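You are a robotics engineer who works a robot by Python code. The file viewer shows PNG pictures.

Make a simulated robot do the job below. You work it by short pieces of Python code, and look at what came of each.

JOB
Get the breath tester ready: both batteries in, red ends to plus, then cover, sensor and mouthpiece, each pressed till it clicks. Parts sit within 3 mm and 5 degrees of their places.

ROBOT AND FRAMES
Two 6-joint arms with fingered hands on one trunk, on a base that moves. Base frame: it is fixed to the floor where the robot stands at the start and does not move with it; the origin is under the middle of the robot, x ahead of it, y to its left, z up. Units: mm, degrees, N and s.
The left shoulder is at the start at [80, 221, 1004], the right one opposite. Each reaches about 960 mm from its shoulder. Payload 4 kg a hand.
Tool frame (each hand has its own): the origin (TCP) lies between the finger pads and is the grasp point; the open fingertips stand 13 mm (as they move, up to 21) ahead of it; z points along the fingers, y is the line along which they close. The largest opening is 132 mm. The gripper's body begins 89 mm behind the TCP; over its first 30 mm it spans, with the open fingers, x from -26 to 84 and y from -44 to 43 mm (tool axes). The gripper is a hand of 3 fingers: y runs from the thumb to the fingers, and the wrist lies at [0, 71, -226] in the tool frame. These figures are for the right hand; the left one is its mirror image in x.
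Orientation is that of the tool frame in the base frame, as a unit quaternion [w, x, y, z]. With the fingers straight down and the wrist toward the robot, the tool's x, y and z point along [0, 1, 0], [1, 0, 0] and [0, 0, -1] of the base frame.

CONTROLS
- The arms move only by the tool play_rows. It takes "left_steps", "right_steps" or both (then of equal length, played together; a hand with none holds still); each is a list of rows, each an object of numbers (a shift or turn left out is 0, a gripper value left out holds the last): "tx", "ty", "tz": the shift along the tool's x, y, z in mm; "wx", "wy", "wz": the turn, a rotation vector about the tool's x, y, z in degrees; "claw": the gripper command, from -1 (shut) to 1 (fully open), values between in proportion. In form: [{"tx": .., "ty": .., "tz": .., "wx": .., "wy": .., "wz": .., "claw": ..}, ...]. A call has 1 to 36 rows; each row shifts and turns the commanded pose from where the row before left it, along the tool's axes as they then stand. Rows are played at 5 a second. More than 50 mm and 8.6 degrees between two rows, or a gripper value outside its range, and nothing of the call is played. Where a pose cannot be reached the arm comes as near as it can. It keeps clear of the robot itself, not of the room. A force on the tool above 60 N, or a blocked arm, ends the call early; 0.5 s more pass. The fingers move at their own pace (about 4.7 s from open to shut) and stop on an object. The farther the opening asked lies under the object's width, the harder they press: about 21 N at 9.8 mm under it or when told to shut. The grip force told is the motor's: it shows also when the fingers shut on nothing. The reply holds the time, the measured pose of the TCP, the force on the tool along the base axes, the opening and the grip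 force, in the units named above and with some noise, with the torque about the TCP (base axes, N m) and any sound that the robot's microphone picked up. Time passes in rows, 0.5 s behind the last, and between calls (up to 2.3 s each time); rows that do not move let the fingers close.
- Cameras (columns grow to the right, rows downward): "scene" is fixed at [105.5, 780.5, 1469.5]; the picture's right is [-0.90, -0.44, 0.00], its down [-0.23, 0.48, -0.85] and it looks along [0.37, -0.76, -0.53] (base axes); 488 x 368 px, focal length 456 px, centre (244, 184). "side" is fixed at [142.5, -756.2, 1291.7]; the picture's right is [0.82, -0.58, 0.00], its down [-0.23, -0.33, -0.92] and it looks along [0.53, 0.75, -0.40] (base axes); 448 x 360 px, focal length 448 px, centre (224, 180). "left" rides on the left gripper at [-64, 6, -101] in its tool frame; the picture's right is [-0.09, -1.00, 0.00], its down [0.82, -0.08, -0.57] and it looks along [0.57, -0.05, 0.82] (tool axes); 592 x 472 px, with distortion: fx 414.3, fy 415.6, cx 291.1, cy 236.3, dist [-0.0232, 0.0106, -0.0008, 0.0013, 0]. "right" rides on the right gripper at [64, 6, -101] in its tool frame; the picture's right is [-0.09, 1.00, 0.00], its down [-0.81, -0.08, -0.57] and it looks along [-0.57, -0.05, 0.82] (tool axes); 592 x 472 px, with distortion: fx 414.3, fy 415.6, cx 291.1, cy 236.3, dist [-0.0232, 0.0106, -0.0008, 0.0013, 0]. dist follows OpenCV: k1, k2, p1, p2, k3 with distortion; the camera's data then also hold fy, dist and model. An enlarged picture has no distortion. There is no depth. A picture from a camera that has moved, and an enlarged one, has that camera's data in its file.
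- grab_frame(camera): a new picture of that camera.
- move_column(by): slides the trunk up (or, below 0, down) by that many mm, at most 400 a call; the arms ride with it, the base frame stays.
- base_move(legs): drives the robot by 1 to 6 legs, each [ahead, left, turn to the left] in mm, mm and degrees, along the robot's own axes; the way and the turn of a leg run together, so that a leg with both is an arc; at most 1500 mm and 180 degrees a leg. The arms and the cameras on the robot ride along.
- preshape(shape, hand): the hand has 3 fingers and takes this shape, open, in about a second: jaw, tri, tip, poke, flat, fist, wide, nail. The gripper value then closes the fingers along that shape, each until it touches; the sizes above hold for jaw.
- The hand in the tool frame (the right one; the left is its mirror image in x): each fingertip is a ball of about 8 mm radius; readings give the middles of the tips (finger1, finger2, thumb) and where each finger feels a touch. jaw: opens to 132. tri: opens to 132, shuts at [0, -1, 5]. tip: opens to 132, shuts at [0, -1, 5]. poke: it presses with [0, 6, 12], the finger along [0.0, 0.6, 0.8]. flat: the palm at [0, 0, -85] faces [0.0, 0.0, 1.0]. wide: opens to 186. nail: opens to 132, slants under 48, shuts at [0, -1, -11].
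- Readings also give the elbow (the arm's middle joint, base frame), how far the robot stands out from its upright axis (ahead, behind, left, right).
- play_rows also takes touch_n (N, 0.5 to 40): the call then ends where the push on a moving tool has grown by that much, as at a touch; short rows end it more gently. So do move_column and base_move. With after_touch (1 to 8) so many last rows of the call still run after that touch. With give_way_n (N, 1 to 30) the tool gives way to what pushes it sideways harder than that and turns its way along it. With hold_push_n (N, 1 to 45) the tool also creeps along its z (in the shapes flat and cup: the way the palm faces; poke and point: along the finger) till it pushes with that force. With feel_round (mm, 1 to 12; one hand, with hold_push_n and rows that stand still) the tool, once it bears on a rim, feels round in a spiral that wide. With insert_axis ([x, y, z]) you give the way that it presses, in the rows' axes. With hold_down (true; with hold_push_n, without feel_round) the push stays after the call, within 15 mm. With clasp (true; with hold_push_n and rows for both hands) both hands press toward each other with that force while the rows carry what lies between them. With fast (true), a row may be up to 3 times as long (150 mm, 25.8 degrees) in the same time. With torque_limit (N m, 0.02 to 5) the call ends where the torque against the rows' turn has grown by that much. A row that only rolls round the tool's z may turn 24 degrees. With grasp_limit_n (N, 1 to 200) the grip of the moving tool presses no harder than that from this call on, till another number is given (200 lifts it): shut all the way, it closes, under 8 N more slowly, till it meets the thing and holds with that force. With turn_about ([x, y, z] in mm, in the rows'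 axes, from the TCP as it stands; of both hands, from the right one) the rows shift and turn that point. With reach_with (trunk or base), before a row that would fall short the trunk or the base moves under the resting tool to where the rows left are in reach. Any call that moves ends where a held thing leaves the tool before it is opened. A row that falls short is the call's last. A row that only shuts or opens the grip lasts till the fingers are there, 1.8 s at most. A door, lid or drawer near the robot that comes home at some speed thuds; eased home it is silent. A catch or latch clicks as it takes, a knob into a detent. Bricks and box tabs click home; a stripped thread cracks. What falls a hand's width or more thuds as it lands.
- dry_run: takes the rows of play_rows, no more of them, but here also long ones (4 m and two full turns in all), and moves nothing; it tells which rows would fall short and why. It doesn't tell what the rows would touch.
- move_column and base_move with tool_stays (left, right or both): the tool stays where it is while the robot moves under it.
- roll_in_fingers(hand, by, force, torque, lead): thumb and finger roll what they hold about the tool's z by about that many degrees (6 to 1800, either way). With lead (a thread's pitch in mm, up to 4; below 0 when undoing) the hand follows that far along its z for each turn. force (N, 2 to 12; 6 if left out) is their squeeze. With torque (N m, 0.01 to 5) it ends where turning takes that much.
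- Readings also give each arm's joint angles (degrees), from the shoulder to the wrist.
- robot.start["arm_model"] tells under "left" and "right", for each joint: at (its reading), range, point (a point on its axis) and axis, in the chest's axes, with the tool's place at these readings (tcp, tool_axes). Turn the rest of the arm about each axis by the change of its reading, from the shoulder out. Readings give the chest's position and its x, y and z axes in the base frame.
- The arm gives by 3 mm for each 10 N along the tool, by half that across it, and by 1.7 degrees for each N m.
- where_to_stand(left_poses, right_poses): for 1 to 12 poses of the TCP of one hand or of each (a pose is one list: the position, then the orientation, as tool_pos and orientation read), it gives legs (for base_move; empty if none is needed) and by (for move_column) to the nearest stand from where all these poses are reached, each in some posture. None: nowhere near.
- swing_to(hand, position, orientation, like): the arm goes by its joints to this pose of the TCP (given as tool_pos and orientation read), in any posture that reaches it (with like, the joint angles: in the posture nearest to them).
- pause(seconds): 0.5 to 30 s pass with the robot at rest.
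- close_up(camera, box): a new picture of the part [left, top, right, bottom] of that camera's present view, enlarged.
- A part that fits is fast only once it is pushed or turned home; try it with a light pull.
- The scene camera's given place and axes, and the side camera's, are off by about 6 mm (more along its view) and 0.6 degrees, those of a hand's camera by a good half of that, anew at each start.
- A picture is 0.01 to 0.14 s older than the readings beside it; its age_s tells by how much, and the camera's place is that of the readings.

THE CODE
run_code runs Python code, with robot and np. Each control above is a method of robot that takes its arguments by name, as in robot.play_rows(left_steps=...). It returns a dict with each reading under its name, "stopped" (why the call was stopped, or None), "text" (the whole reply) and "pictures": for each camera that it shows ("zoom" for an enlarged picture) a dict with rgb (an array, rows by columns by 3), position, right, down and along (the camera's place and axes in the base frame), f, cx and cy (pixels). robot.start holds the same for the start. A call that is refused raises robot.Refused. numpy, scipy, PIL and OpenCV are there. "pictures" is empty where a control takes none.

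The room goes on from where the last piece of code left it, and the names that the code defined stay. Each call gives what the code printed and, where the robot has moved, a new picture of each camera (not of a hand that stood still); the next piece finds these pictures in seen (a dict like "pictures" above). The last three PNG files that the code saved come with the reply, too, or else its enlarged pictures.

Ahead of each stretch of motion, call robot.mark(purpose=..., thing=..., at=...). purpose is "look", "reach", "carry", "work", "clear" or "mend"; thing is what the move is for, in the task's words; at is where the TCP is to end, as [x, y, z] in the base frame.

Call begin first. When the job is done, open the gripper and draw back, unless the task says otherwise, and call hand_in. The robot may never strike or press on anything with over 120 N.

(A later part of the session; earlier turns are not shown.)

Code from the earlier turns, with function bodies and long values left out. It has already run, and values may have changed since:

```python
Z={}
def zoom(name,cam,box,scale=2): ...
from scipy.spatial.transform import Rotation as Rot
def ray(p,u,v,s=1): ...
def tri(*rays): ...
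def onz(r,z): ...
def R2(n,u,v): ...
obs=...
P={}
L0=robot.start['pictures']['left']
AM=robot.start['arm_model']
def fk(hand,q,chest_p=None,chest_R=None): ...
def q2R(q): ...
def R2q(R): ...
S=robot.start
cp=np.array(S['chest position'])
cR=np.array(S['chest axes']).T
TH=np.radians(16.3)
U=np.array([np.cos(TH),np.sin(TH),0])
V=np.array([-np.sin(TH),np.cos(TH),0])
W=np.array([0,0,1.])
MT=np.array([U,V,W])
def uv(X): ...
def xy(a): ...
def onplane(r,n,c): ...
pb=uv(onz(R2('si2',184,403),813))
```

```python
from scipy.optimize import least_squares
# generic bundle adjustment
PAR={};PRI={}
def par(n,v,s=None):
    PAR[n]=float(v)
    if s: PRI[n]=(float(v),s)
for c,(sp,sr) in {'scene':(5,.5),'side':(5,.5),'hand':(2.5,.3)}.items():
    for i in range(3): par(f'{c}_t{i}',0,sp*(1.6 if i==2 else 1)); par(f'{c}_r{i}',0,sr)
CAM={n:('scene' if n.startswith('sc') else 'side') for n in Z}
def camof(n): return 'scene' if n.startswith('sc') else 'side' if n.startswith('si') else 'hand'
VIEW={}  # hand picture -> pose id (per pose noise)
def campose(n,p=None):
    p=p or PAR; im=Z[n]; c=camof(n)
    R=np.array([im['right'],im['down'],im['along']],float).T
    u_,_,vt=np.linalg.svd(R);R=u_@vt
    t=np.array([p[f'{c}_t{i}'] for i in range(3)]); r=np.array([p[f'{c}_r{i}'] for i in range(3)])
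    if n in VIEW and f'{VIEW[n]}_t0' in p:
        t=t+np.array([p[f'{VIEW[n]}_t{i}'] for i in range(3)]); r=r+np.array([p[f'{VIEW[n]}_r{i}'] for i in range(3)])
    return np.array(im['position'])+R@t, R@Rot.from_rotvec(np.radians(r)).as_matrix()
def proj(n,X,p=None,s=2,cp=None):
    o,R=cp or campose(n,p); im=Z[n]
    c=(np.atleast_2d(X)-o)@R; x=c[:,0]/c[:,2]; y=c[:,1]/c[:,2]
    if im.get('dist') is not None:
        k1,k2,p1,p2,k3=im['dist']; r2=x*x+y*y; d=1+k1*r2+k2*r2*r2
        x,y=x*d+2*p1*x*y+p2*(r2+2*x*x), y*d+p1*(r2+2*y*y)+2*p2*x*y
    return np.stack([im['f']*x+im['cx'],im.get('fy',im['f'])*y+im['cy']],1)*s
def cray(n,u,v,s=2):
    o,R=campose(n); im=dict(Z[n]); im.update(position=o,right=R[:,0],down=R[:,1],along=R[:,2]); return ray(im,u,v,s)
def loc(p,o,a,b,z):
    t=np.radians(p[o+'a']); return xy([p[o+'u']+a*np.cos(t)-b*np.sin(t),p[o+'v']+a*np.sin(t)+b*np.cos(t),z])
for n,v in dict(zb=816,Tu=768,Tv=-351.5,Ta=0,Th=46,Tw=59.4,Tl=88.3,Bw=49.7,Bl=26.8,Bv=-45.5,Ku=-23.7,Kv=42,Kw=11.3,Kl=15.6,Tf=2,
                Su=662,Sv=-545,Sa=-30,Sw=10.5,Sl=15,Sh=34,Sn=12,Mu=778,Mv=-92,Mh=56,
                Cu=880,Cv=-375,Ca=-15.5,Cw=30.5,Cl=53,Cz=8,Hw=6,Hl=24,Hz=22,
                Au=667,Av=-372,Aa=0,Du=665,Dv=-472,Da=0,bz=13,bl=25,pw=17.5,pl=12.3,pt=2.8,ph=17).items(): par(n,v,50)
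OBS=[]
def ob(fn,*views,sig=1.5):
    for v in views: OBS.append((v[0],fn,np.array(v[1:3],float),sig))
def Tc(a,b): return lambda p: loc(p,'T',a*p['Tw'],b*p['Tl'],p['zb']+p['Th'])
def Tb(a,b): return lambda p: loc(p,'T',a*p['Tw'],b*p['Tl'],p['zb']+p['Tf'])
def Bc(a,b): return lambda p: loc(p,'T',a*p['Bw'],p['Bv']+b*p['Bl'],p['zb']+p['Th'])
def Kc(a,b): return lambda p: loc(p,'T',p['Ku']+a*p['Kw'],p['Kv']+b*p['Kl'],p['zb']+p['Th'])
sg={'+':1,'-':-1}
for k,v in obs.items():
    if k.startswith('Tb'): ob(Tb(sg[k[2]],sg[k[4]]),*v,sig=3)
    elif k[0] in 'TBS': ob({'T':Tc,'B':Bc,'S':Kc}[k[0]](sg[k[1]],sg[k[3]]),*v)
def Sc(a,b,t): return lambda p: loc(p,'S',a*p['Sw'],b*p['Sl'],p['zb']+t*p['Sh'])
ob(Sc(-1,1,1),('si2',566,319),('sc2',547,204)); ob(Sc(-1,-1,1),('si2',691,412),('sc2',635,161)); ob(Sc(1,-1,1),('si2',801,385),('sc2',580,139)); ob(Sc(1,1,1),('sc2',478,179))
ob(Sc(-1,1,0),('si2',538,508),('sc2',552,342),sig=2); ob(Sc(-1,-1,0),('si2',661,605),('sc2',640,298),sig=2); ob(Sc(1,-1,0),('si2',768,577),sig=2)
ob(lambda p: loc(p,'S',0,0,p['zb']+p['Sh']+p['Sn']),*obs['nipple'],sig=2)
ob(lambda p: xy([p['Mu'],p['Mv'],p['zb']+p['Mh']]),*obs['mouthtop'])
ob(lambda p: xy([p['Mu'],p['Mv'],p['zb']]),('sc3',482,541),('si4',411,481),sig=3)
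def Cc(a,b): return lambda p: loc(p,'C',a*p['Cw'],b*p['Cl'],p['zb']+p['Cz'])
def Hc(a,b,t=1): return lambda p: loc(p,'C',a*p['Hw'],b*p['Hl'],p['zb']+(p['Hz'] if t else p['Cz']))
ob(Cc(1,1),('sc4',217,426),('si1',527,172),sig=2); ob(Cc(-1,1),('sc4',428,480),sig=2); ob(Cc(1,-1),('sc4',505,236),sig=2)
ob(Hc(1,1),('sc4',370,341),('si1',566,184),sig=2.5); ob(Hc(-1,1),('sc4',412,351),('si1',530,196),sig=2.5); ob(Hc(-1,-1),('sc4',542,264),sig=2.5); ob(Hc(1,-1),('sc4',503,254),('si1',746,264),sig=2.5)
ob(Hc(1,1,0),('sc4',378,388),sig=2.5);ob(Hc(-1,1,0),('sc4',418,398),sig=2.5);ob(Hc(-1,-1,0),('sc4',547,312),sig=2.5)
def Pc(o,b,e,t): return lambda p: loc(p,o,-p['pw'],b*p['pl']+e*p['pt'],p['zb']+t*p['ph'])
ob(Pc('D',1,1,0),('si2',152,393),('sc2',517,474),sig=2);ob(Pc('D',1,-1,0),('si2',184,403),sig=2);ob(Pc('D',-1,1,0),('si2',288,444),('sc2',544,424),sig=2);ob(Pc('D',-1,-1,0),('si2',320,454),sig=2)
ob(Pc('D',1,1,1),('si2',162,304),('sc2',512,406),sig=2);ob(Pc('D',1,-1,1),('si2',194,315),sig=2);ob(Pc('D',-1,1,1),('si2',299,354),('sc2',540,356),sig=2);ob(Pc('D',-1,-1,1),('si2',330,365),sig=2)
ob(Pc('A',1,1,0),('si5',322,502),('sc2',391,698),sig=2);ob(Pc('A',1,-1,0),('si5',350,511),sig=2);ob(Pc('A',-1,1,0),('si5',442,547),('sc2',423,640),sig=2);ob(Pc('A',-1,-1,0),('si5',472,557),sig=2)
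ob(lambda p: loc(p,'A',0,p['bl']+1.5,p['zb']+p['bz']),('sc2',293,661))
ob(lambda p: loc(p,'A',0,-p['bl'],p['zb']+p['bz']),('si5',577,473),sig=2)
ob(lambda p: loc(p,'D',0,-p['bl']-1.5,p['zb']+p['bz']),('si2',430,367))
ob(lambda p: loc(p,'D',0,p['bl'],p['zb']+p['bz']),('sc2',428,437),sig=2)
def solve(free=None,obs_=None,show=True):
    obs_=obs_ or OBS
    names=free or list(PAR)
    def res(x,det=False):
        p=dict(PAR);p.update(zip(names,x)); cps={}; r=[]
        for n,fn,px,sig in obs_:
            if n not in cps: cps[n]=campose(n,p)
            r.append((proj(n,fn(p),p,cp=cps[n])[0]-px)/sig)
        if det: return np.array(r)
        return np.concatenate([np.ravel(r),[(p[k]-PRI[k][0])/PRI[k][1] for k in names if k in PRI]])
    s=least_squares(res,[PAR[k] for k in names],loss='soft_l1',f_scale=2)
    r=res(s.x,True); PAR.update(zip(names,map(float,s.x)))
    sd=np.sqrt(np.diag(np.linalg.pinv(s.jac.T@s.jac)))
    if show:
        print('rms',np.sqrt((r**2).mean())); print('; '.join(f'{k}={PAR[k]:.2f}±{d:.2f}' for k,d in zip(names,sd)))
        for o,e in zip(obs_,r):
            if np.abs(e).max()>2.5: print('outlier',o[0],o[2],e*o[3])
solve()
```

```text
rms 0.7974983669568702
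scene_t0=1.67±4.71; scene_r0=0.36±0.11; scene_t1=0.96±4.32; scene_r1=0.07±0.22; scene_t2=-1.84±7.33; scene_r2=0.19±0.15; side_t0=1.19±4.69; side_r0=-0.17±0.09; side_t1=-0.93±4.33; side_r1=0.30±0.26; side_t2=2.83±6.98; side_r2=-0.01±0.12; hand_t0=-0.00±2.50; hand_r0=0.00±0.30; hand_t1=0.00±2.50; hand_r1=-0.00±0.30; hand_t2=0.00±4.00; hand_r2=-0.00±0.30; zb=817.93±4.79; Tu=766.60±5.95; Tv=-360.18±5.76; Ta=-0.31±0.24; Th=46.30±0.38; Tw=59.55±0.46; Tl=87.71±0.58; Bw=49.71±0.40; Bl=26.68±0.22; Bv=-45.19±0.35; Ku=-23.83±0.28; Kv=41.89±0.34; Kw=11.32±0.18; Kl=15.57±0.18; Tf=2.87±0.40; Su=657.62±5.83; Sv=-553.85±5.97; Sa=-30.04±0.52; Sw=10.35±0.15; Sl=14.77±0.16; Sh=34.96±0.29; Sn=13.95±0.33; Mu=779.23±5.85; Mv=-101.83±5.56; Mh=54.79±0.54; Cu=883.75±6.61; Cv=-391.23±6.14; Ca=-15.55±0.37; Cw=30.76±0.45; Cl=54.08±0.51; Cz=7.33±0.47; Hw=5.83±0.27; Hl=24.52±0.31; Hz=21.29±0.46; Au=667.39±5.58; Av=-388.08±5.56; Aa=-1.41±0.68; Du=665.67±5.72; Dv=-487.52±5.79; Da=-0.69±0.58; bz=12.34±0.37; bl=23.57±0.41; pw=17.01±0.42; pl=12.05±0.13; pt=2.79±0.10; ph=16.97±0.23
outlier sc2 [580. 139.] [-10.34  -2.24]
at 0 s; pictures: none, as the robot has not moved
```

```python
zoom('scH','scene',[325,35,445,125])
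zoom('siH','side',[0,50,175,190])
def Rdown(phi,tilt=0,lean=0):
    # tool y along bench direction phi (deg from u), z down; tilt about tool x, lean about tool y
    a=TH+np.radians(phi); y=np.array([np.cos(a),np.sin(a),0]); z=np.array([0,0,-1.]); x=np.cross(y,z)
    return np.array([x,y,z]).T@Rot.from_euler('x',tilt,degrees=True).as_matrix()@Rot.from_euler('y',lean,degrees=True).as_matrix()
IDX=[0,1,3,4,5,6]
def ik(hand,p,R,cp,cR,q0):
    def full(x):
        q=np.zeros(7);q[IDX]=x;return q
    def f(x):
        pp,RR,_=fk(hand,full(x),cp,cR)
        return np.concatenate([pp-p,200*Rot.from_matrix(RR@R.T).as_rotvec()])
    s=least_squares(f,np.array(q0,float)[IDX],method='lm')
    return full(s.x),np.linalg.norm(s.fun)
def Rz(d): return Rot.from_euler('z',d,degrees=True).as_matrix()
T={'batA':([667,-385,835],180),'batD':([665,-484,835],180),'bayfar':([789,-402,860],180),'baynear':([745,-402,860],180),
   'cover':([884,-388,838],-195.5),'coverplace':([767,-402,880],-90),'coverplace2':([767,-402,880],90),'sensor':([658,-550,850],-120),'sensor2':([658,-550,850],-210),'socket':([743,-315,880],-90),'socket2':([743,-315,880],-180),'mouth':([779,-98,865],-90),'mplace':([743,-315,930],-90),'high':([743,-400,1000],-180)}
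for bu,bv,hd,dz in [(170,0,16.3,250),(190,50,16.3,250),(190,50,16.3,300)]:
    cpp=xy([bu,bv,1004+dz]); cRR=Rz(hd); print(bu,bv,hd,dz)
    for k,(a,phi) in T.items():
        best=None
        for j7 in (-150,150):
            q,e=ik('right',xy(a),Rdown(phi),cpp,cRR,[20,50,0,50,0,-70,j7])
            if best is None or abs(q[6])+e<abs(best[0][6])+best[1]: best=(q,e)
        print('  ',k,best[0].round(0),round(best[1],1))
```

```text
170 0 16.3 250
   batA [ 25.   8.   0. 119.  16. -89. 160.] 0.0
   batD [ 37.  14.   0. 109.  23. -90. 150.] 0.0
   bayfar [ 21.  25.   0.  97.  13. -85. 162.] 0.0
   baynear [ 23.  20.   0. 106.  15. -88. 162.] 0.0
   cover [  15.   37.    0.   74.   -1.  -71. -179.] 0.0
   coverplace [  26.   37.    0.   81.   47. -127.   90.] 0.0
   coverplace2 [  12.   31.    0.   92.  -41. -108. -121.] 0.0
   sensor [  46.   30.    0.   88.   46. -121.   97.] 0.0
   sensor2 [ 40.  18.   0. 107.   6. -85. 172.] 0.0
   socket [  18.   29.    0.   94.   49. -127.  101.] 0.0
   socket2 [ 13.  18.   0. 113.   8. -92. 171.] 0.0
   mouth [  -6.   30.    0.   91.   43. -110.  115.] 0.0
   mplace [  18.   33.    0.   97.   54. -131.  108.] 0.0
   high [  23.   33.    0.  113.   15. -108.  167.] 0.0
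190 50 16.3 250
   batA [ 33.   9.   0. 117.  21. -91. 154.] 0.0
   batD [ 44.  17.   0. 106.  26. -92. 144.] 0.0
   bayfar [ 27.  26.   0.  97.  17. -86. 157.] 0.0
   baynear [ 30.  21.   0. 105.  18. -90. 156.] 0.0
   cover [ 20.  36.   0.  75.   3. -72. 176.] 0.0
   coverplace [  31.   38.    0.   79.   46. -130.   85.] 0.0
   coverplace2 [  18.   30.    0.   94.  -39. -105. -125.] 0.0
   sensor [  51.   34.    0.   81.   45. -122.   92.] 0.0
   sensor2 [ 46.  21.   0. 102.  10. -85. 166.] 0.0
   socket [  24.   29.    0.   95.   50. -130.   97.] 0.0
   socket2 [ 20.  17.   0. 114.  12. -93. 165.] 0.0
   mouth [  -0.   27.    0.   96.   45. -114.  113.] 0.0
   mplace [  24.   33.    0.   97.   55. -134.  104.] 0.0
   high [  30.   34.    0.  112.   19. -108.  163.] 0.0
190 50 16.3 300
   batA [ 33.   5.   0. 113.  21. -83. 151.] 0.0
   batD [ 44.  14.   0. 101.  26. -85. 141.] 0.0
   bayfar [ 27.  23.   0.  92.  17. -79. 155.] 0.0
   baynear [ 30.  17.   0. 101.  19. -82. 154.] 0.0
   cover [ 20.  34.   0.  70.   3. -64. 175.] 0.0
   coverplace [  31.   36.    0.   75.   42. -125.   79.] 0.0
   coverplace2 [  18.   27.    0.   90.  -38. -100. -120.] 0.0
   sensor [  51.   32.    0.   76.   42. -117.   86.] 0.0
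   sensor2 [ 46.  18.   0.  98.  11. -77. 165.] 0.0
   socket [  24.   26.    0.   91.   46. -126.   91.] 0.0
   socket2 [ 20.  13.   0. 110.  12. -85. 164.] 0.0
   mouth [  -0.   24.    0.   92.   43. -109.  107.] 0.0
   mplace [  24.   29.    0.   95.   50. -130.   97.] 0.0
   high [  30.   28.    0.  110.   19. -102.  161.] 0.0
at 0 s; pictures: scH.png, siH.png
```

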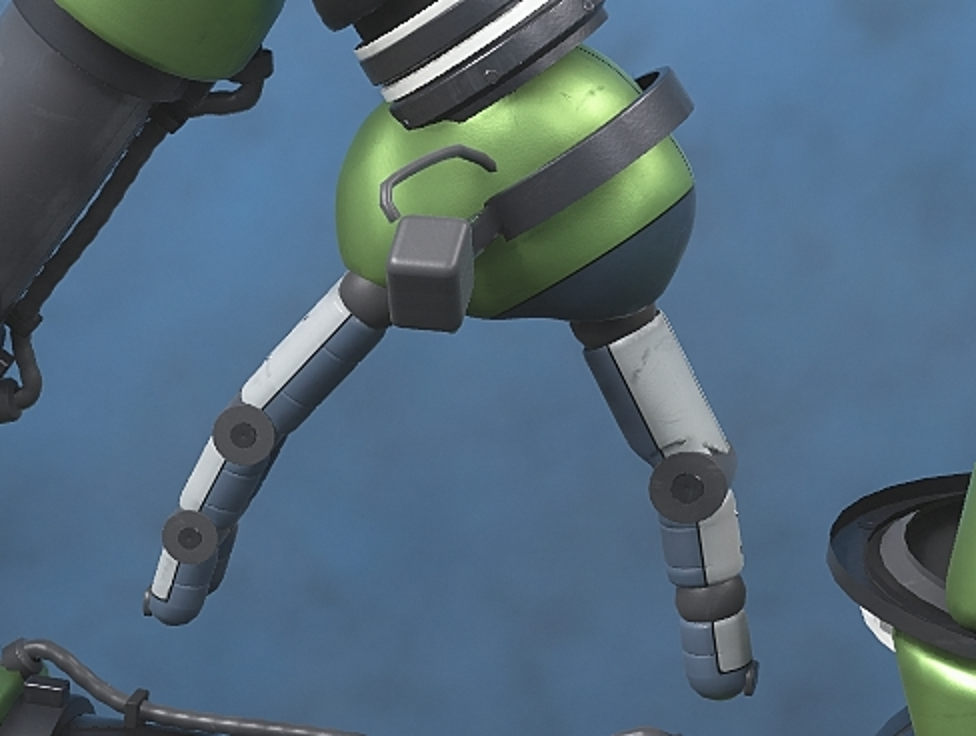

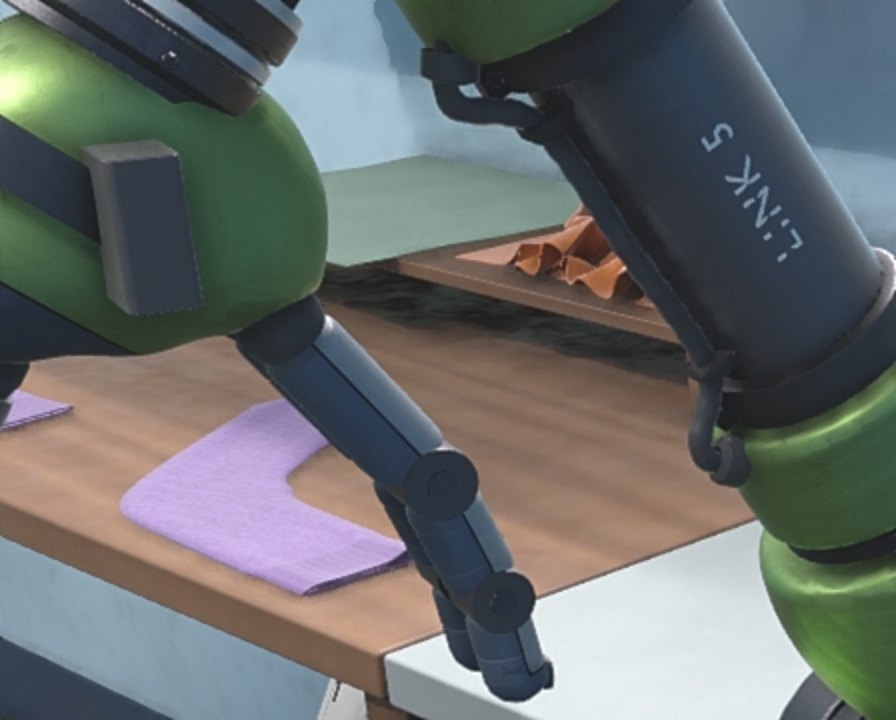

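```python
zoom('scB','scene',[340,280,457,368])
for z in (150,200,250,300,350): print(z,onz(R2('scA',750,718),z),onz(R2('scA',800,733),z), onz(ray(robot.start['pictures']['right'],130,10),z), onz(ray(robot.start['pictures']['right'],220,0),z))
T={'batA':([667,-385,835],180),'batD':([665,-484,835],180),'bayfar':([789,-402,860],180),'baynear':([745,-402,860],180),
   'cover':([884,-388,838],164.5),'coverup':([884,-388,900],164.5),'coverplace':([767,-402,880],-90),'coverplaceup':([767,-402,925],-90),'sensor2':([658,-550,850],150),'socket2':([743,-315,880],-180),'mouth':([779,-98,865],220),'mplace':([743,-315,950],220),'high':([743,-400,1000],-180)}
for bu,bv,hd,dz in [(200,70,16.3,450),(200,70,16.3,400),(190,50,26.3,480),(170,30,36.3,500)]:
    cpp=xy([bu,bv,1004+dz]); cRR=Rz(hd); print(bu,bv,hd,dz)
    for k,(a,phi) in T.items():
        q,e=ik('right',xy(a),Rdown(phi),cpp,cRR,[20,50,0,50,0,-70,150])
        print('  ',k,q.round(0),round(e,1))
print(robot.where_to_stand(right_poses=[list(map(float,xy(a)))+R2q(Rdown(phi)) for k,(a,phi) in list(T.items())[:12]])['text'])
```

```text
150 [ 142.09 -307.72  150.  ] [  60.89 -314.77  150.  ] [-105.39 -248.24  150.  ] [  93.74 -248.35  150.  ]
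200 [ 140.7  -266.49  200.  ] [  62.58 -273.27  200.  ] [ -87.59 -244.26  200.  ] [ 101.72 -244.37  200.  ]
250 [ 139.32 -225.25  250.  ] [  64.27 -231.77  250.  ] [ -69.78 -240.28  250.  ] [ 109.71 -240.38  250.  ]
300 [ 137.93 -184.01  300.  ] [  65.96 -190.26  300.  ] [ -51.98 -236.3   300.  ] [ 117.69 -236.39  300.  ]
350 [ 136.54 -142.78  350.  ] [  67.65 -148.76  350.  ] [ -34.17 -232.32  350.  ] [ 125.68 -232.41  350.  ]
200 70 16.3 450
   batA [ 36.   2.   0.  91.  26. -61. 138.] 0.0
   batD [ 47.  12.   0.  78.  31. -64. 126.] 0.0
   bayfar [ 30.  20.   0.  71.  22. -57. 144.] 0.0
   baynear [ 32.  14.   0.  80.  23. -61. 142.] 0.0
   cover [ 22.  37.   0.  40.   7. -37. 169.] 0.0
   coverup [ 22.  33.   0.  56.   5. -50. 171.] 0.0
   coverplace [  33.   35.    0.   50.   34. -107.   60.] 0.0
   coverplaceup [  33.   34.    0.   60.   36. -114.   66.] 0.0
   sensor2 [ 49.  16.   0.  75.  15. -54. 156.] 0.0
   socket2 [ 23.   7.   0.  92.  16. -63. 155.] 0.0
   mouth [ -1.  10.   0.  86.  26. -65. 136.] 0.0
   mplace [ 27.  14.   0.  95.  36. -91. 120.] 0.0
   high [ 32.  17.   0. 100.  20. -82. 151.] 0.0
200 70 16.3 400
   batA [ 36.   2.   0.  99.  24. -69. 141.] 0.0
   batD [ 47.  12.   0.  87.  29. -71. 131.] 0.0
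   bayfar [ 30.  20.   0.  80.  21. -65. 147.] 0.0
   baynear [ 32.  14.   0.  88.  22. -68. 146.] 0.0
   cover [ 22.  34.   0.  54.   6. -48. 171.] 0.0
   coverup [ 22.  33.   0.  65.   5. -59. 172.] 0.0
   coverplace [  33.   34.    0.   60.   36. -115.   66.] 0.0
   coverplaceup [  33.   34.    0.   67.   38. -120.   71.] 0.0
   sensor2 [ 49.  16.   0.  84.  13. -62. 159.] 0.0
   socket2 [ 23.   8.   0.  99.  15. -70. 157.] 0.0
   mouth [ -1.  11.   0.  94.  25. -73. 140.] 0.0
   mplace [ 27.  16.   0. 101.  37. -97. 124.] 0.0
   high [ 32.  20.   0. 104.  20. -89. 154.] 0.0
190 50 26.3 480
   batA [ 48.  -1.   0.  89.  28. -58. 133.] 0.0
   batD [ 59.  10.   0.  76.  33. -62. 122.] 0.0
   bayfar [ 41.  16.   0.  72.  24. -55. 141.] 0.0
   baynear [ 44.  10.   0.  80.  25. -58. 139.] 0.0
   cover [ 33.  33.   0.  42.   8. -35. 168.] 0.0
   coverup [ 33.  29.   0.  59.   6. -49. 170.] 0.0
   coverplace [  45.   31.    0.   52.   33. -106.   58.] 0.0
   coverplaceup [  45.   30.    0.   62.   35. -113.   63.] 0.0
   sensor2 [ 61.  13.   0.  74.  17. -51. 152.] 0.0
   socket2 [ 34.   3.   0.  92.  17. -59. 152.] 0.0
   mouth [  9.   6.   0.  86.  27. -62. 135.] 0.0
   mplace [ 38.   9.   0.  97.  37. -89. 116.] 0.0
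   high [ 44.  12.   0. 102.  21. -79. 149.] 0.0
170 30 36.3 500
   batA [ 60.  -2.   0.  87.  30. -56. 129.] 0.0
   batD [ 70.   9.   0.  74.  35. -60. 118.] 0.0
   bayfar [ 52.  15.   0.  70.  25. -53. 138.] 0.0
   baynear [ 55.   9.   0.  78.  27. -56. 136.] 0.0
   cover [ 44.  32.   0.  40.  10. -33. 165.] 0.0
   coverup [ 44.  27.   0.  59.   7. -46. 169.] 0.0
   coverplace [  56.   30.    0.   50.   32. -104.   56.] 0.0
   coverplaceup [  56.   28.    0.   61.   34. -112.   61.] 0.0
   sensor2 [ 73.  13.   0.  71.  19. -48. 149.] 0.0
   socket2 [ 45.   1.   0.  91.  19. -56. 150.] 0.0
   mouth [ 19.   4.   0.  85.  28. -59. 133.] 0.0
   mplace [ 50.   7.   0.  96.  37. -87. 114.] 0.0
   high [ 55.   9.   0. 101.  22. -77. 146.] 0.0
legs: None
by: None
at 0 s; pictures: scene, side, scB.png
```

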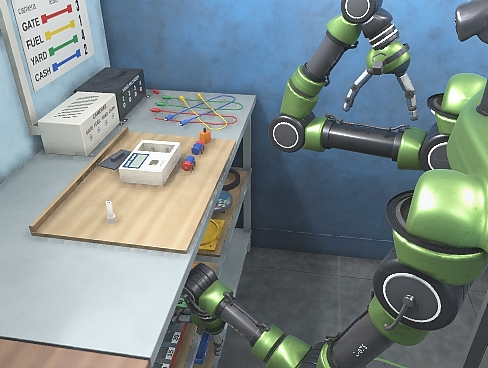

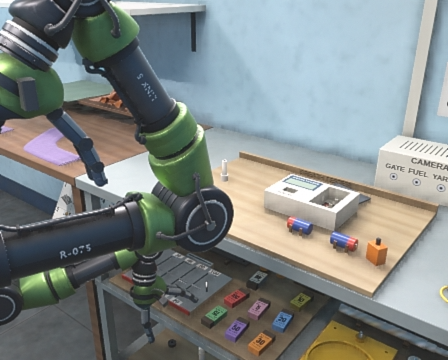

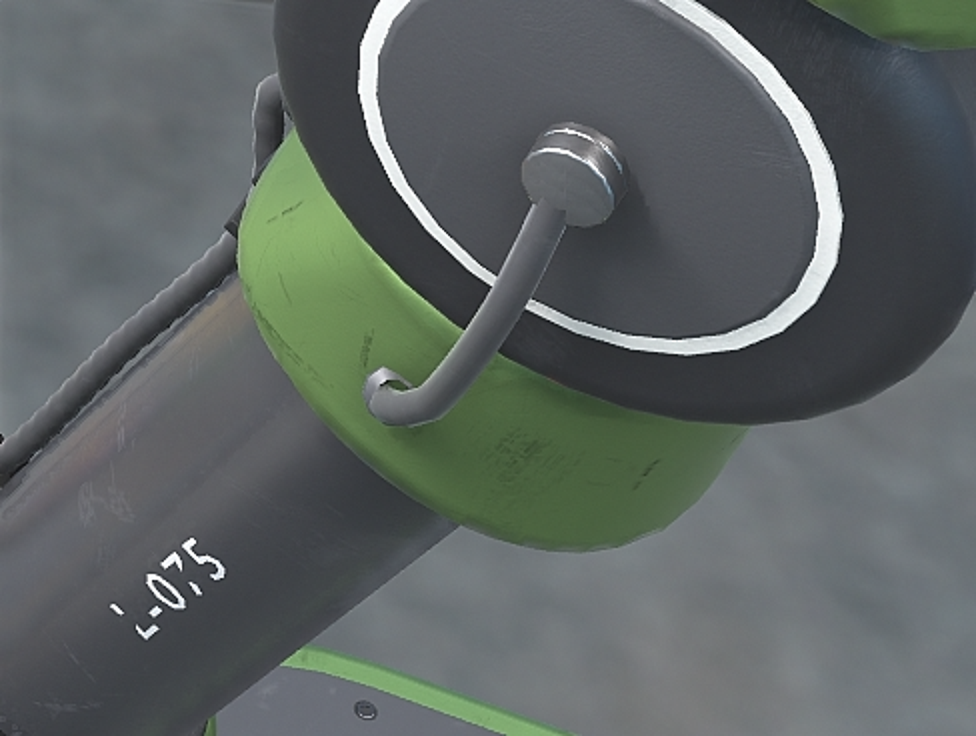

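```python
X,e=tri(R2('scA',352,675),R2('siB',472,457),ray(L0,157,292));print('label 20',uv(X),e)
RL=q2R(S['left_orientation']);pL=np.array(S['left_tool_pos'])
print([uv(pL+RL@np.array(t)) for t in S['left_fingertips']])
CMD={h:(np.array(S[h+'_tool_pos'],float),q2R(S[h+'_orientation'])) for h in ('left','right')}
from scipy.spatial.transform import Slerp
def rows_from(poses,start,claws=None):
    p,R=start; rows=[]
    for i,(p2,R2_) in enumerate(poses):
        t=R.T@(p2-p); w=np.degrees(Rot.from_matrix(R.T@R2_).as_rotvec())
        r=dict(zip(('tx','ty','tz','wx','wy','wz'),map(float,[*t,*w])))
        if claws is not None and claws[i] is not None: r['claw']=float(claws[i])
        rows.append(r); p,R=p2,R2_
    return rows
def path(start,way,step=35,rstep=7,blend=0.0,ease=True):
    # polyline through poses, corners rounded, eased start and end
    K=[start]+list(way); ps=[];Rs=[]
    for (p0,R0),(p1,R1) in zip(K[:-1],K[1:]):
        a=np.degrees(Rot.from_matrix(R0.T@R1).magnitude()); n=max(2,int(np.ceil(40*max(np.linalg.norm(p1-p0)/step,a/rstep))))
        sl=Slerp([0,1],Rot.from_matrix([R0,R1]))
        for t in np.arange(n)/n: ps.append(p0+(p1-p0)*t); Rs.append(sl(t).as_matrix())
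    ps.append(K[-1][0]);Rs.append(K[-1][1]); ps=np.array(ps); N=len(ps)
    if blend:
        h=int(blend*40); ps=np.array([ps[i-min(h,i,N-1-i):i+min(h,i,N-1-i)+1].mean(0) for i in range(N)])
    L=(N-1)/40
    if ease and L>1.5:
        n=int(np.ceil(L+1)); w=np.ones(n); w[0]=w[-1]=.5
    else: w=np.ones(max(1,int(np.ceil(L-1e-6))))
    idx=np.round(np.cumsum(w)/w.sum()*(N-1)).astype(int)
    return [(ps[i],Rs[i]) for i in idx]
q0=np.array(S['left_joint angles'])
RL2=Rot.from_euler('y',-14,degrees=True).as_matrix()@RL
wl=[(pL-110*U+np.array([0,30,8]),Rot.from_euler('y',-8,degrees=True).as_matrix()@RL),(np.array([350,170,480.]),RL2)]
pl=path(CMD['left'],wl,step=30,blend=1)
q=q0
for p,R in pl:
    q,e=ik('left',p,R,cp,cR,q); pts=fk('left',q,cp,cR)[2]; print(p,q.round(0),round(e,1),'wrist',uv(pts[5]),'tip',uv(p+R@[12,82,13]))
rl=rows_from(pl,CMD['left'])
print(robot.dry_run(left_steps=rl)['text'])
```

```text
label 20 [631.63 -46.92 488.89] [2.1, 8.8, 9.7]
[array([ 652.64, -107.23,  504.42]), array([659.95, -84.35, 501.45]), array([528.  , -63.09, 433.18])]
[574.87  90.28 473.87] [ -13.   13.    0.   93.    9. -115.   14.] 0.0 wrist [539.75 -34.3  703.73] tip [655.97 -84.2  500.83]
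[545.88  90.04 476.07] [ -14.    7.    0.  100.    9. -114.   15.] 0.0 wrist [503.42 -23.93 703.95] tip [627.03 -75.99 506.01]
[516.88  89.8  478.26] [ -15.    2.    0.  107.    9. -113.   16.] 0.0 wrist [467.18 -13.58 703.83] tip [597.97 -67.74 511.14]
[488.63  92.45 480.02] [ -17.   -4.    0.  113.    8. -111.   17.] 0.0 wrist [432.55  -0.69 702.94] tip [570.34 -56.9  515.79]
[462.29 102.43 480.65] [ -16.   -9.    0.  117.    7. -110.   16.] 0.0 wrist [405.27  17.68 701.87] tip [547.07 -39.7  518.1 ]
[437.24 117.38 480.52] [ -15.  -14.    0.  122.    7. -108.   15.] 0.0 wrist [381.27  40.28 700.16] tip [526.5  -18.11 519.41]
[412.22 132.47 480.37] [ -14.  -19.    0.  126.    7. -106.   13.] 0.0 wrist [357.37  62.99 698.34] tip [505.98   3.62 520.69]
[387.2  147.56 480.22] [ -12.  -24.    0.  129.    6. -103.   10.] 0.0 wrist [333.51  85.69 696.45] tip [485.43  25.35 521.96]
[362.19 162.65 480.07] [  -9.  -30.    0.  132.    6. -100.    7.] 0.0 wrist [309.68 108.38 694.46] tip [464.85  47.08 523.2 ]
[350. 170. 480.] [ -7. -32.   0. 133.   6. -98.   5.] 0.0 wrist [298.08 119.43 693.47] tip [454.82  57.68 523.81]
every row is in reach
left fingertips at the last pose, as now bent (base frame): [[408.0, 161.0, 527.0], [409.0, 185.0, 525.0], [297.0, 168.0, 427.0]]
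at 0 s; pictures: scene, side
```

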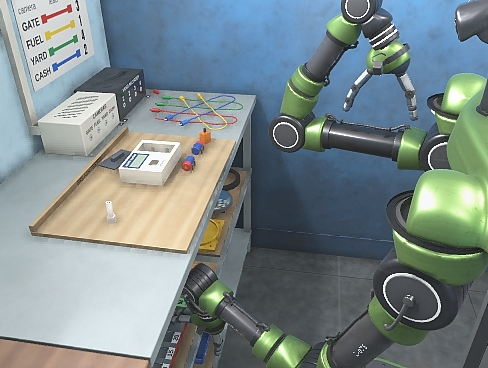

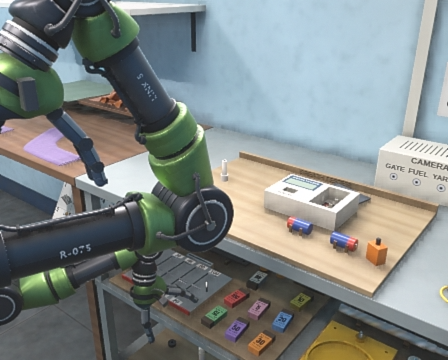

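```python
LAST={}
def show(r,h='right'):
    LAST.update(r)
    ks=[f'{h}_tool_pos',f'{h}_wrist_force',f'{h}_torque',f'{h}_gripper_width',f'{h}_grasp_force',f'{h}_fingertips',f'{h}_joint angles']
    print('t',r['time'],'stopped',r['stopped'],'uv',uv(r[f'{h}_tool_pos']))
    print('  '+'; '.join(f'{k[len(h)+1:]} {r[k]}' for k in ks[1:]))
    for k,v in r.items():
        if k not in S and k not in ('pictures',): print('  *',k,v)
def play(poses,h='right',claws=None,**kw):
    rows=rows_from(poses,CMD[h],claws)
    r=robot.play_rows(**{h+'_steps':rows},**kw)
    CMD[h]=poses[-1]
    if r['stopped'] or 'hold_push_n' in kw or 'give_way_n' in kw:
        CMD[h]=(np.array(r[h+'_tool_pos'],float),q2R(r[h+'_orientation']))
    show(r,h); return r
wl=[(pL-100*U+np.array([0,28,16]),Rot.from_euler('y',-14,degrees=True).as_matrix()@RL),(np.array([350,190,495.]),Rot.from_euler('y',-18,degrees=True).as_matrix()@RL)]
pl=path(CMD['left'],wl,step=32,blend=1)
q=q0
for p,R in pl:
    q,e=ik('left',p,R,cp,cR,q); pts=fk('left',q,cp,cR)[2]; print(q.round(0),'wrist',uv(pts[5]),'tip',uv(p+R@[12,82,13]))
robot.mark(purpose='clear',thing='left hand, out from under the bench',at=[350,190,495])
r=play(pl,'left')
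print(r['text'])
if not r['stopped']:
    robot.mark(purpose='reach',thing='first battery',at=[250,-231,1522])
    r=robot.move_column(by=400); print(r['text'])
```

```text
[ -13.   12.    0.   94.    9. -114.   14.] wrist [534.73 -32.72 704.19] tip [654.7  -83.72 503.76]
[ -14.    5.    0.  103.    8. -112.   15.] wrist [489.46 -19.5  704.59] tip [623.71 -74.68 514.58]
[ -16.   -2.    0.  111.    7. -108.   16.] wrist [444.87  -5.95 703.57] tip [592.58 -65.06 525.08]
[ -17.   -8.    0.  117.    6. -105.   16.] wrist [408.15  12.   701.69] tip [565.47 -49.92 532.61]
[ -16.  -13.    0.  121.    5. -104.   14.] wrist [385.9   33.5  702.11] tip [545.12 -28.97 535.04]
[ -14.  -17.    0.  125.    5. -103.   12.] wrist [364.48  57.78 701.95] tip [525.63  -5.26 536.95]
[ -11.  -23.    0.  129.    5. -101.    9.] wrist [343.08  82.06 701.76] tip [506.13  18.46 538.86]
[ -8. -28.   0. 132.   6. -99.   6.] wrist [321.69 106.34 701.54] tip [486.62  42.19 540.77]
[ -4. -33.   0. 135.   6. -96.   1.] wrist [300.32 130.61 701.29] tip [467.1   65.91 542.66]
[ -1. -35.   0. 136.   6. -95.  -2.] wrist [289.64 142.74 701.15] tip [457.33  77.78 543.61]
t 2.5 stopped None uv [388.92  85.48 493.2 ]
  wrist_force [-0.1, -1.1, -0.3]; torque [-0.01, 0.01, 0.01]; gripper_width 132.1; grasp_force 0.0; fingertips [[-12.0, 74.1, 5.0], [12.2, 74.0, 5.1], [0.2, -75.6, 4.9]]; joint angles [-0.5, -35.5, 0.0, 135.7, 6.3, -94.3, -1.9]
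  * left joints allow a turn about the tool's z of [170.0, -20.0]
time: 2.5
left_tool_pos: [349.3, 191.2, 493.2]
left_orientation: [0.318, 0.655, 0.644, 0.233]
left_wrist_force: [-0.1, -1.1, -0.3]
left_torque: [-0.01, 0.01, 0.01]
left_gripper_width: 132.1
left_grasp_force: 0.0
left_shape: jaw
left_fingertips: [[-12.0, 74.1, 5.0], [12.2, 74.0, 5.1], [0.2, -75.6, 4.9]]
left_joint angles: [-0.5, -35.5, 0.0, 135.7, 6.3, -94.3, -1.9]
left_elbow: [-104.7, 222.5, 676.7]
right_tool_pos: [249.7, -231.0, 1062.3]
right_orientation: [0.0, 0.707, 0.708, -0.002]
right_wrist_force: [-0.2, 0.0, 0.5]
right_torque: [-0.02, -0.01, 0.01]
right_gripper_width: 131.7
right_grasp_force: 0.0
right_shape: jaw
right_fingertips: [[11.6, 73.5, 5.3], [-12.4, 74.3, 4.4], [0.0, -74.8, 4.3]]
right_joint angles: [2.4, 79.4, 0.0, 130.2, 1.6, 110.3, -1.3]
right_elbow: [453.6, -239.2, 971.5]
left joints allow a turn about the tool's z of: [170.0, -20.0]
trunk travel left (down, up): [-256.0, 584.0]
robot x, y, heading: [-0.6, 5.7, -0.0]
stands out: [528.0, 290.0, 293.0, 296.0]
chest position: [2.4, 0.1, 1002.8]
chest axes: [[1.0, -0.0001, -0.0015], [0.0001, 1.0, 0.0001], [0.0015, -0.0001, 1.0]]
time: 7.9
left_tool_pos: [349.3, 191.3, 892.7]
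left_orientation: [0.318, 0.656, 0.645, 0.232]
left_wrist_force: [0.6, -0.4, 0.3]
left_torque: [0.0, 0.02, 0.01]
left_gripper_width: 132.1
left_grasp_force: 0.1
left_shape: jaw
left_fingertips: [[-12.0, 74.1, 5.0], [12.2, 74.0, 5.1], [0.2, -75.6, 4.9]]
left_joint angles: [-0.3, -35.6, 0.0, 135.7, 6.3, -94.3, -2.0]
left_elbow: [-108.5, 224.3, 1080.4]
right_tool_pos: [249.9, -231.5, 1461.5]
right_orientation: [0.0, 0.707, 0.708, -0.002]
right_wrist_force: [0.2, -0.6, -0.5]
right_torque: [0.01, 0.01, -0.02]
right_gripper_width: 131.7
right_grasp_force: 0.1
right_shape: jaw
right_fingertips: [[11.6, 73.5, 5.3], [-12.4, 74.3, 4.4], [0.0, -74.8, 4.3]]
right_joint angles: [2.4, 79.3, 0.0, 130.4, 1.6, 110.3, -1.3]
right_elbow: [453.2, -235.2, 1373.0]
trunk travel left (down, up): [-656.0, 184.0]
robot x, y, heading: [-0.6, 5.7, -0.0]
stands out: [528.0, 290.0, 293.0, 296.0]
chest position: [2.5, -0.9, 1403.9]
chest axes: [[1.0, 0.0, -0.0015], [0.0, 1.0, 0.0001], [0.0015, -0.0001, 1.0]]
at 8 s; pictures: scene, right, left, side
```

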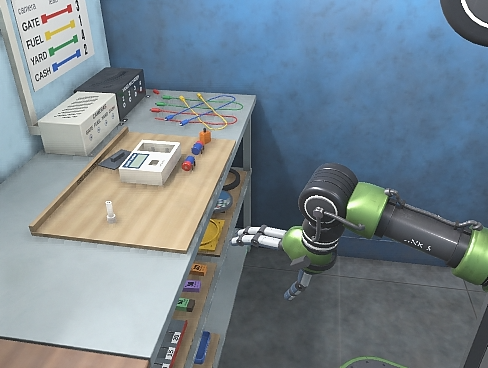

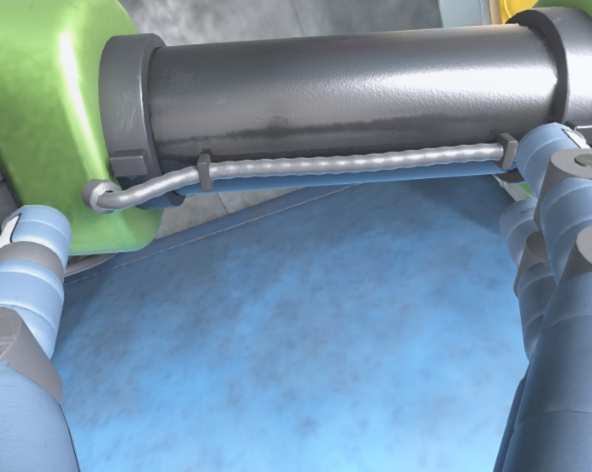

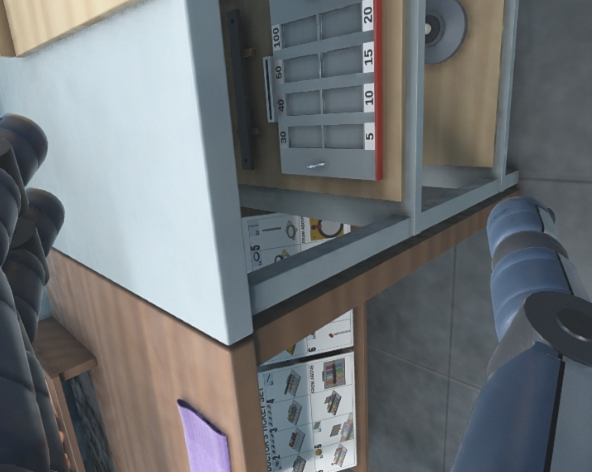

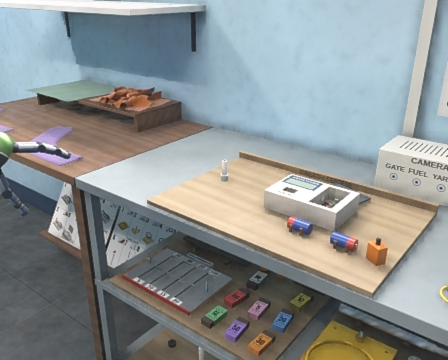

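```python
for px in [(338,367),(345,361),(360,357),(375,357)]: print(onz(ray(seen['scene'],*px),232))
res=[]
keys=['batD','cover','coverup','coverplace','coverplaceup','sensor2']
for bv in (30,60,90,120):
  for hd in (26.3,36.3):
    for dz in (400,440,480,520):
        bu=195 if hd<30 else 180
        cpp=xy([bu,bv,1004+dz]); cRR=Rz(hd); m=[]
        for k in keys:
            a,phi=T[k]; q,e=ik('right',xy(a),Rdown(phi),cpp,cRR,[40,30,0,60,20,-70,120])
            m.append(min(q[3]-30,115-abs(q[5]),172-abs(q[6]))-e)
        res.append((round(min(m),1),bv,hd,dz,np.round(m)))
for x in sorted(res,key=lambda x:-x[0])[:10]: print(x)
```

```text
[ 237.2  -160.28  232.  ]
[ 223.42 -191.2   232.  ]
[ 184.43 -226.68  232.  ]
[ 141.44 -247.59  232.  ]
(np.float64(4.5), 30, 36.3, 520, array([40.,  6.,  5., 13.,  5., 26.]))
(np.float64(2.3), 90, 26.3, 480, array([40.,  5.,  7., 10.,  2., 25.]))
(np.float64(1.6), 60, 26.3, 480, array([46.,  6.,  3.,  9.,  2., 21.]))
(np.float64(0.8), 90, 36.3, 480, array([38.,  9., 11.,  9.,  1., 29.]))
(np.float64(0.2), 30, 26.3, 520, array([42.,  0.,  0., 15.,  7., 21.]))
(np.float64(-0.2), 60, 36.3, 480, array([44., 11.,  7.,  7., -0., 26.]))
(np.float64(-0.6), 30, 26.3, 480, array([49.,  1., -1.,  8.,  1., 18.]))
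(np.float64(-0.6), 30, 36.3, 480, array([49.,  6.,  3.,  6., -1., 23.]))
(np.float64(-2.1), 120, 36.3, 480, array([31., -2., 15.,  1.,  3., 27.]))
(np.float64(-2.4), 120, 26.3, 440, array([43., 13.,  9.,  5., -2., 25.]))
at 8 s; pictures: none, as the robot has not moved
```

```python
tg=xy([205,60,0]); print(tg)
cpp=xy([205,60,1504]); cRR=Rz(35)
for k,(a,phi) in T.items():
    q,e=ik('right',xy(a),Rdown(phi),cpp,cRR,[40,30,0,60,20,-70,120]); print('  ',k,q.round(0),round(e,1))
# a leg with a turn is an arc: body-frame way that gives this chord
th=np.radians(35); d=tg[:2]-np.array([-0.6,5.7])
A=np.array([[np.sin(th),-(1-np.cos(th))],[1-np.cos(th),np.sin(th)]])/th
leg=np.linalg.solve(A,d); print(leg)
r=robot.move_column(by=100)
r=robot.base_move(legs=[[float(leg[0]),float(leg[1]),35]]); print(r['text'])
LAST.update(r)
print(uv(r['chest position']))
```

```text
[179.92 115.12   0.  ]
   batA [ 65.  -3.   0.  87.  33. -60. 123.] 0.0
   batD [ 75.  10.   0.  73.  37. -63. 113.] 0.0
   bayfar [ 56.  13.   0.  72.  28. -55. 133.] 0.0
   baynear [ 59.   8.   0.  80.  29. -59. 130.] 0.0
   cover [ 46.  27.   0.  47.  13. -36. 160.] 0.0
   coverup [ 46.  24.   0.  64.  10. -49. 164.] 0.0
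   coverplace [  59.   28.    0.   53.   31. -107.   53.] 0.0
   coverplaceup [  59.   27.    0.   64.   33. -115.   58.] 0.0
   sensor2 [ 76.  14.   0.  70.  23. -50. 143.] 0.0
   socket2 [ 49.  -1.   0.  93.  22. -59. 143.] 0.0
   mouth [ 22.  -1.   0.  90.  30. -62. 129.] 0.0
   mplace [ 54.   5.   0.  98.  38. -91. 110.] 0.0
   high [ 59.   8.   0. 103.  25. -79. 142.] 0.0
[208.29  50.86]
time: 12.5
left_tool_pos: [357.1, 467.7, 993.7]
left_orientation: [0.233, 0.429, 0.812, 0.319]
left_wrist_force: [0.4, 0.0, 0.1]
left_torque: [-0.01, -0.02, -0.01]
left_gripper_width: 132.1
left_grasp_force: 0.0
left_shape: jaw
left_fingertips: [[-12.0, 74.1, 5.0], [12.2, 74.0, 5.1], [0.2, -75.6, 4.9]]
left_joint angles: [-0.4, -35.7, 0.0, 135.8, 6.3, -94.2, -2.0]
left_elbow: [-30.6, 227.2, 1175.9]
right_tool_pos: [520.8, 65.7, 1563.6]
right_orientation: [0.0, 0.459, 0.889, 0.0]
right_wrist_force: [0.5, 0.4, 0.7]
right_torque: [0.02, 0.0, 0.02]
right_gripper_width: 131.7
right_grasp_force: 0.0
right_shape: jaw
right_fingertips: [[11.6, 73.5, 5.3], [-12.4, 74.3, 4.4], [0.0, -74.8, 4.3]]
right_joint angles: [2.5, 79.4, 0.0, 130.4, 1.7, 110.2, -1.3]
right_elbow: [691.7, 181.0, 1475.1]
trunk travel left (down, up): [-757.0, 83.0]
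robot x, y, heading: [183.2, 109.9, 35.5]
stands out: [528.0, 290.0, 293.0, 296.0]
chest position: [184.5, 111.4, 1504.4]
chest axes: [[0.8151, 0.5793, -0.0009], [-0.5793, 0.8151, 0.0002], [0.0009, 0.0003, 1.0]]
[ 208.35   55.14 1504.4 ]
at 13 s; pictures: scene, right, left, side
```

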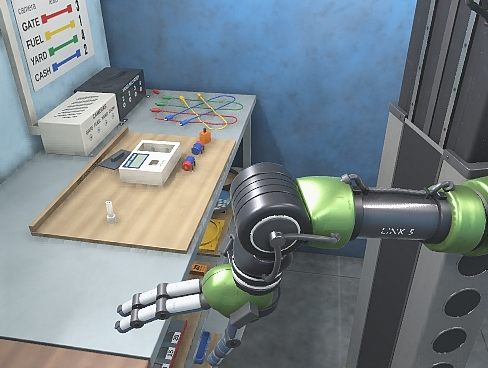

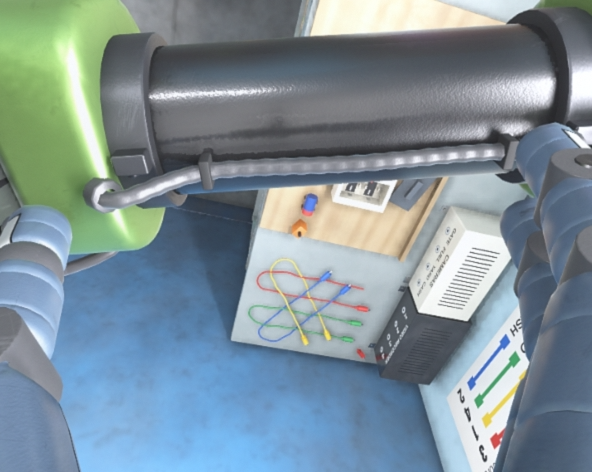

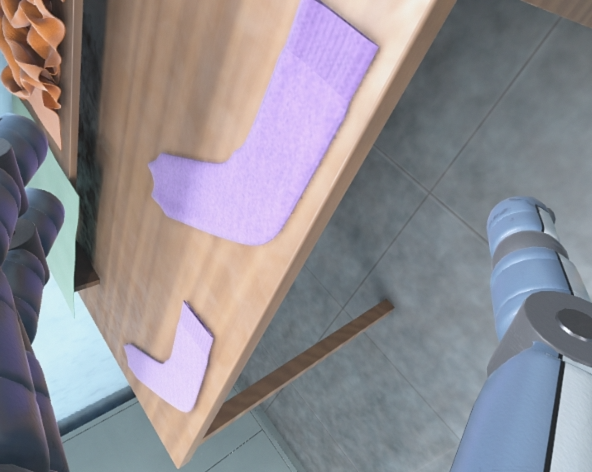

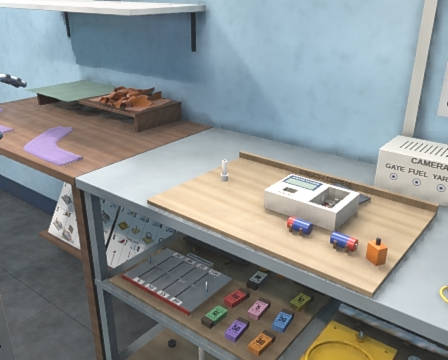

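```python
zoom('h0','right',[300,160,400,240])
print(Z['h0'].keys())
```

```text
dict_keys(['position', 'right', 'down', 'along', 'f', 'cx', 'cy', 'age_s', 'rgb'])
at 13 s; pictures: h0.png
```

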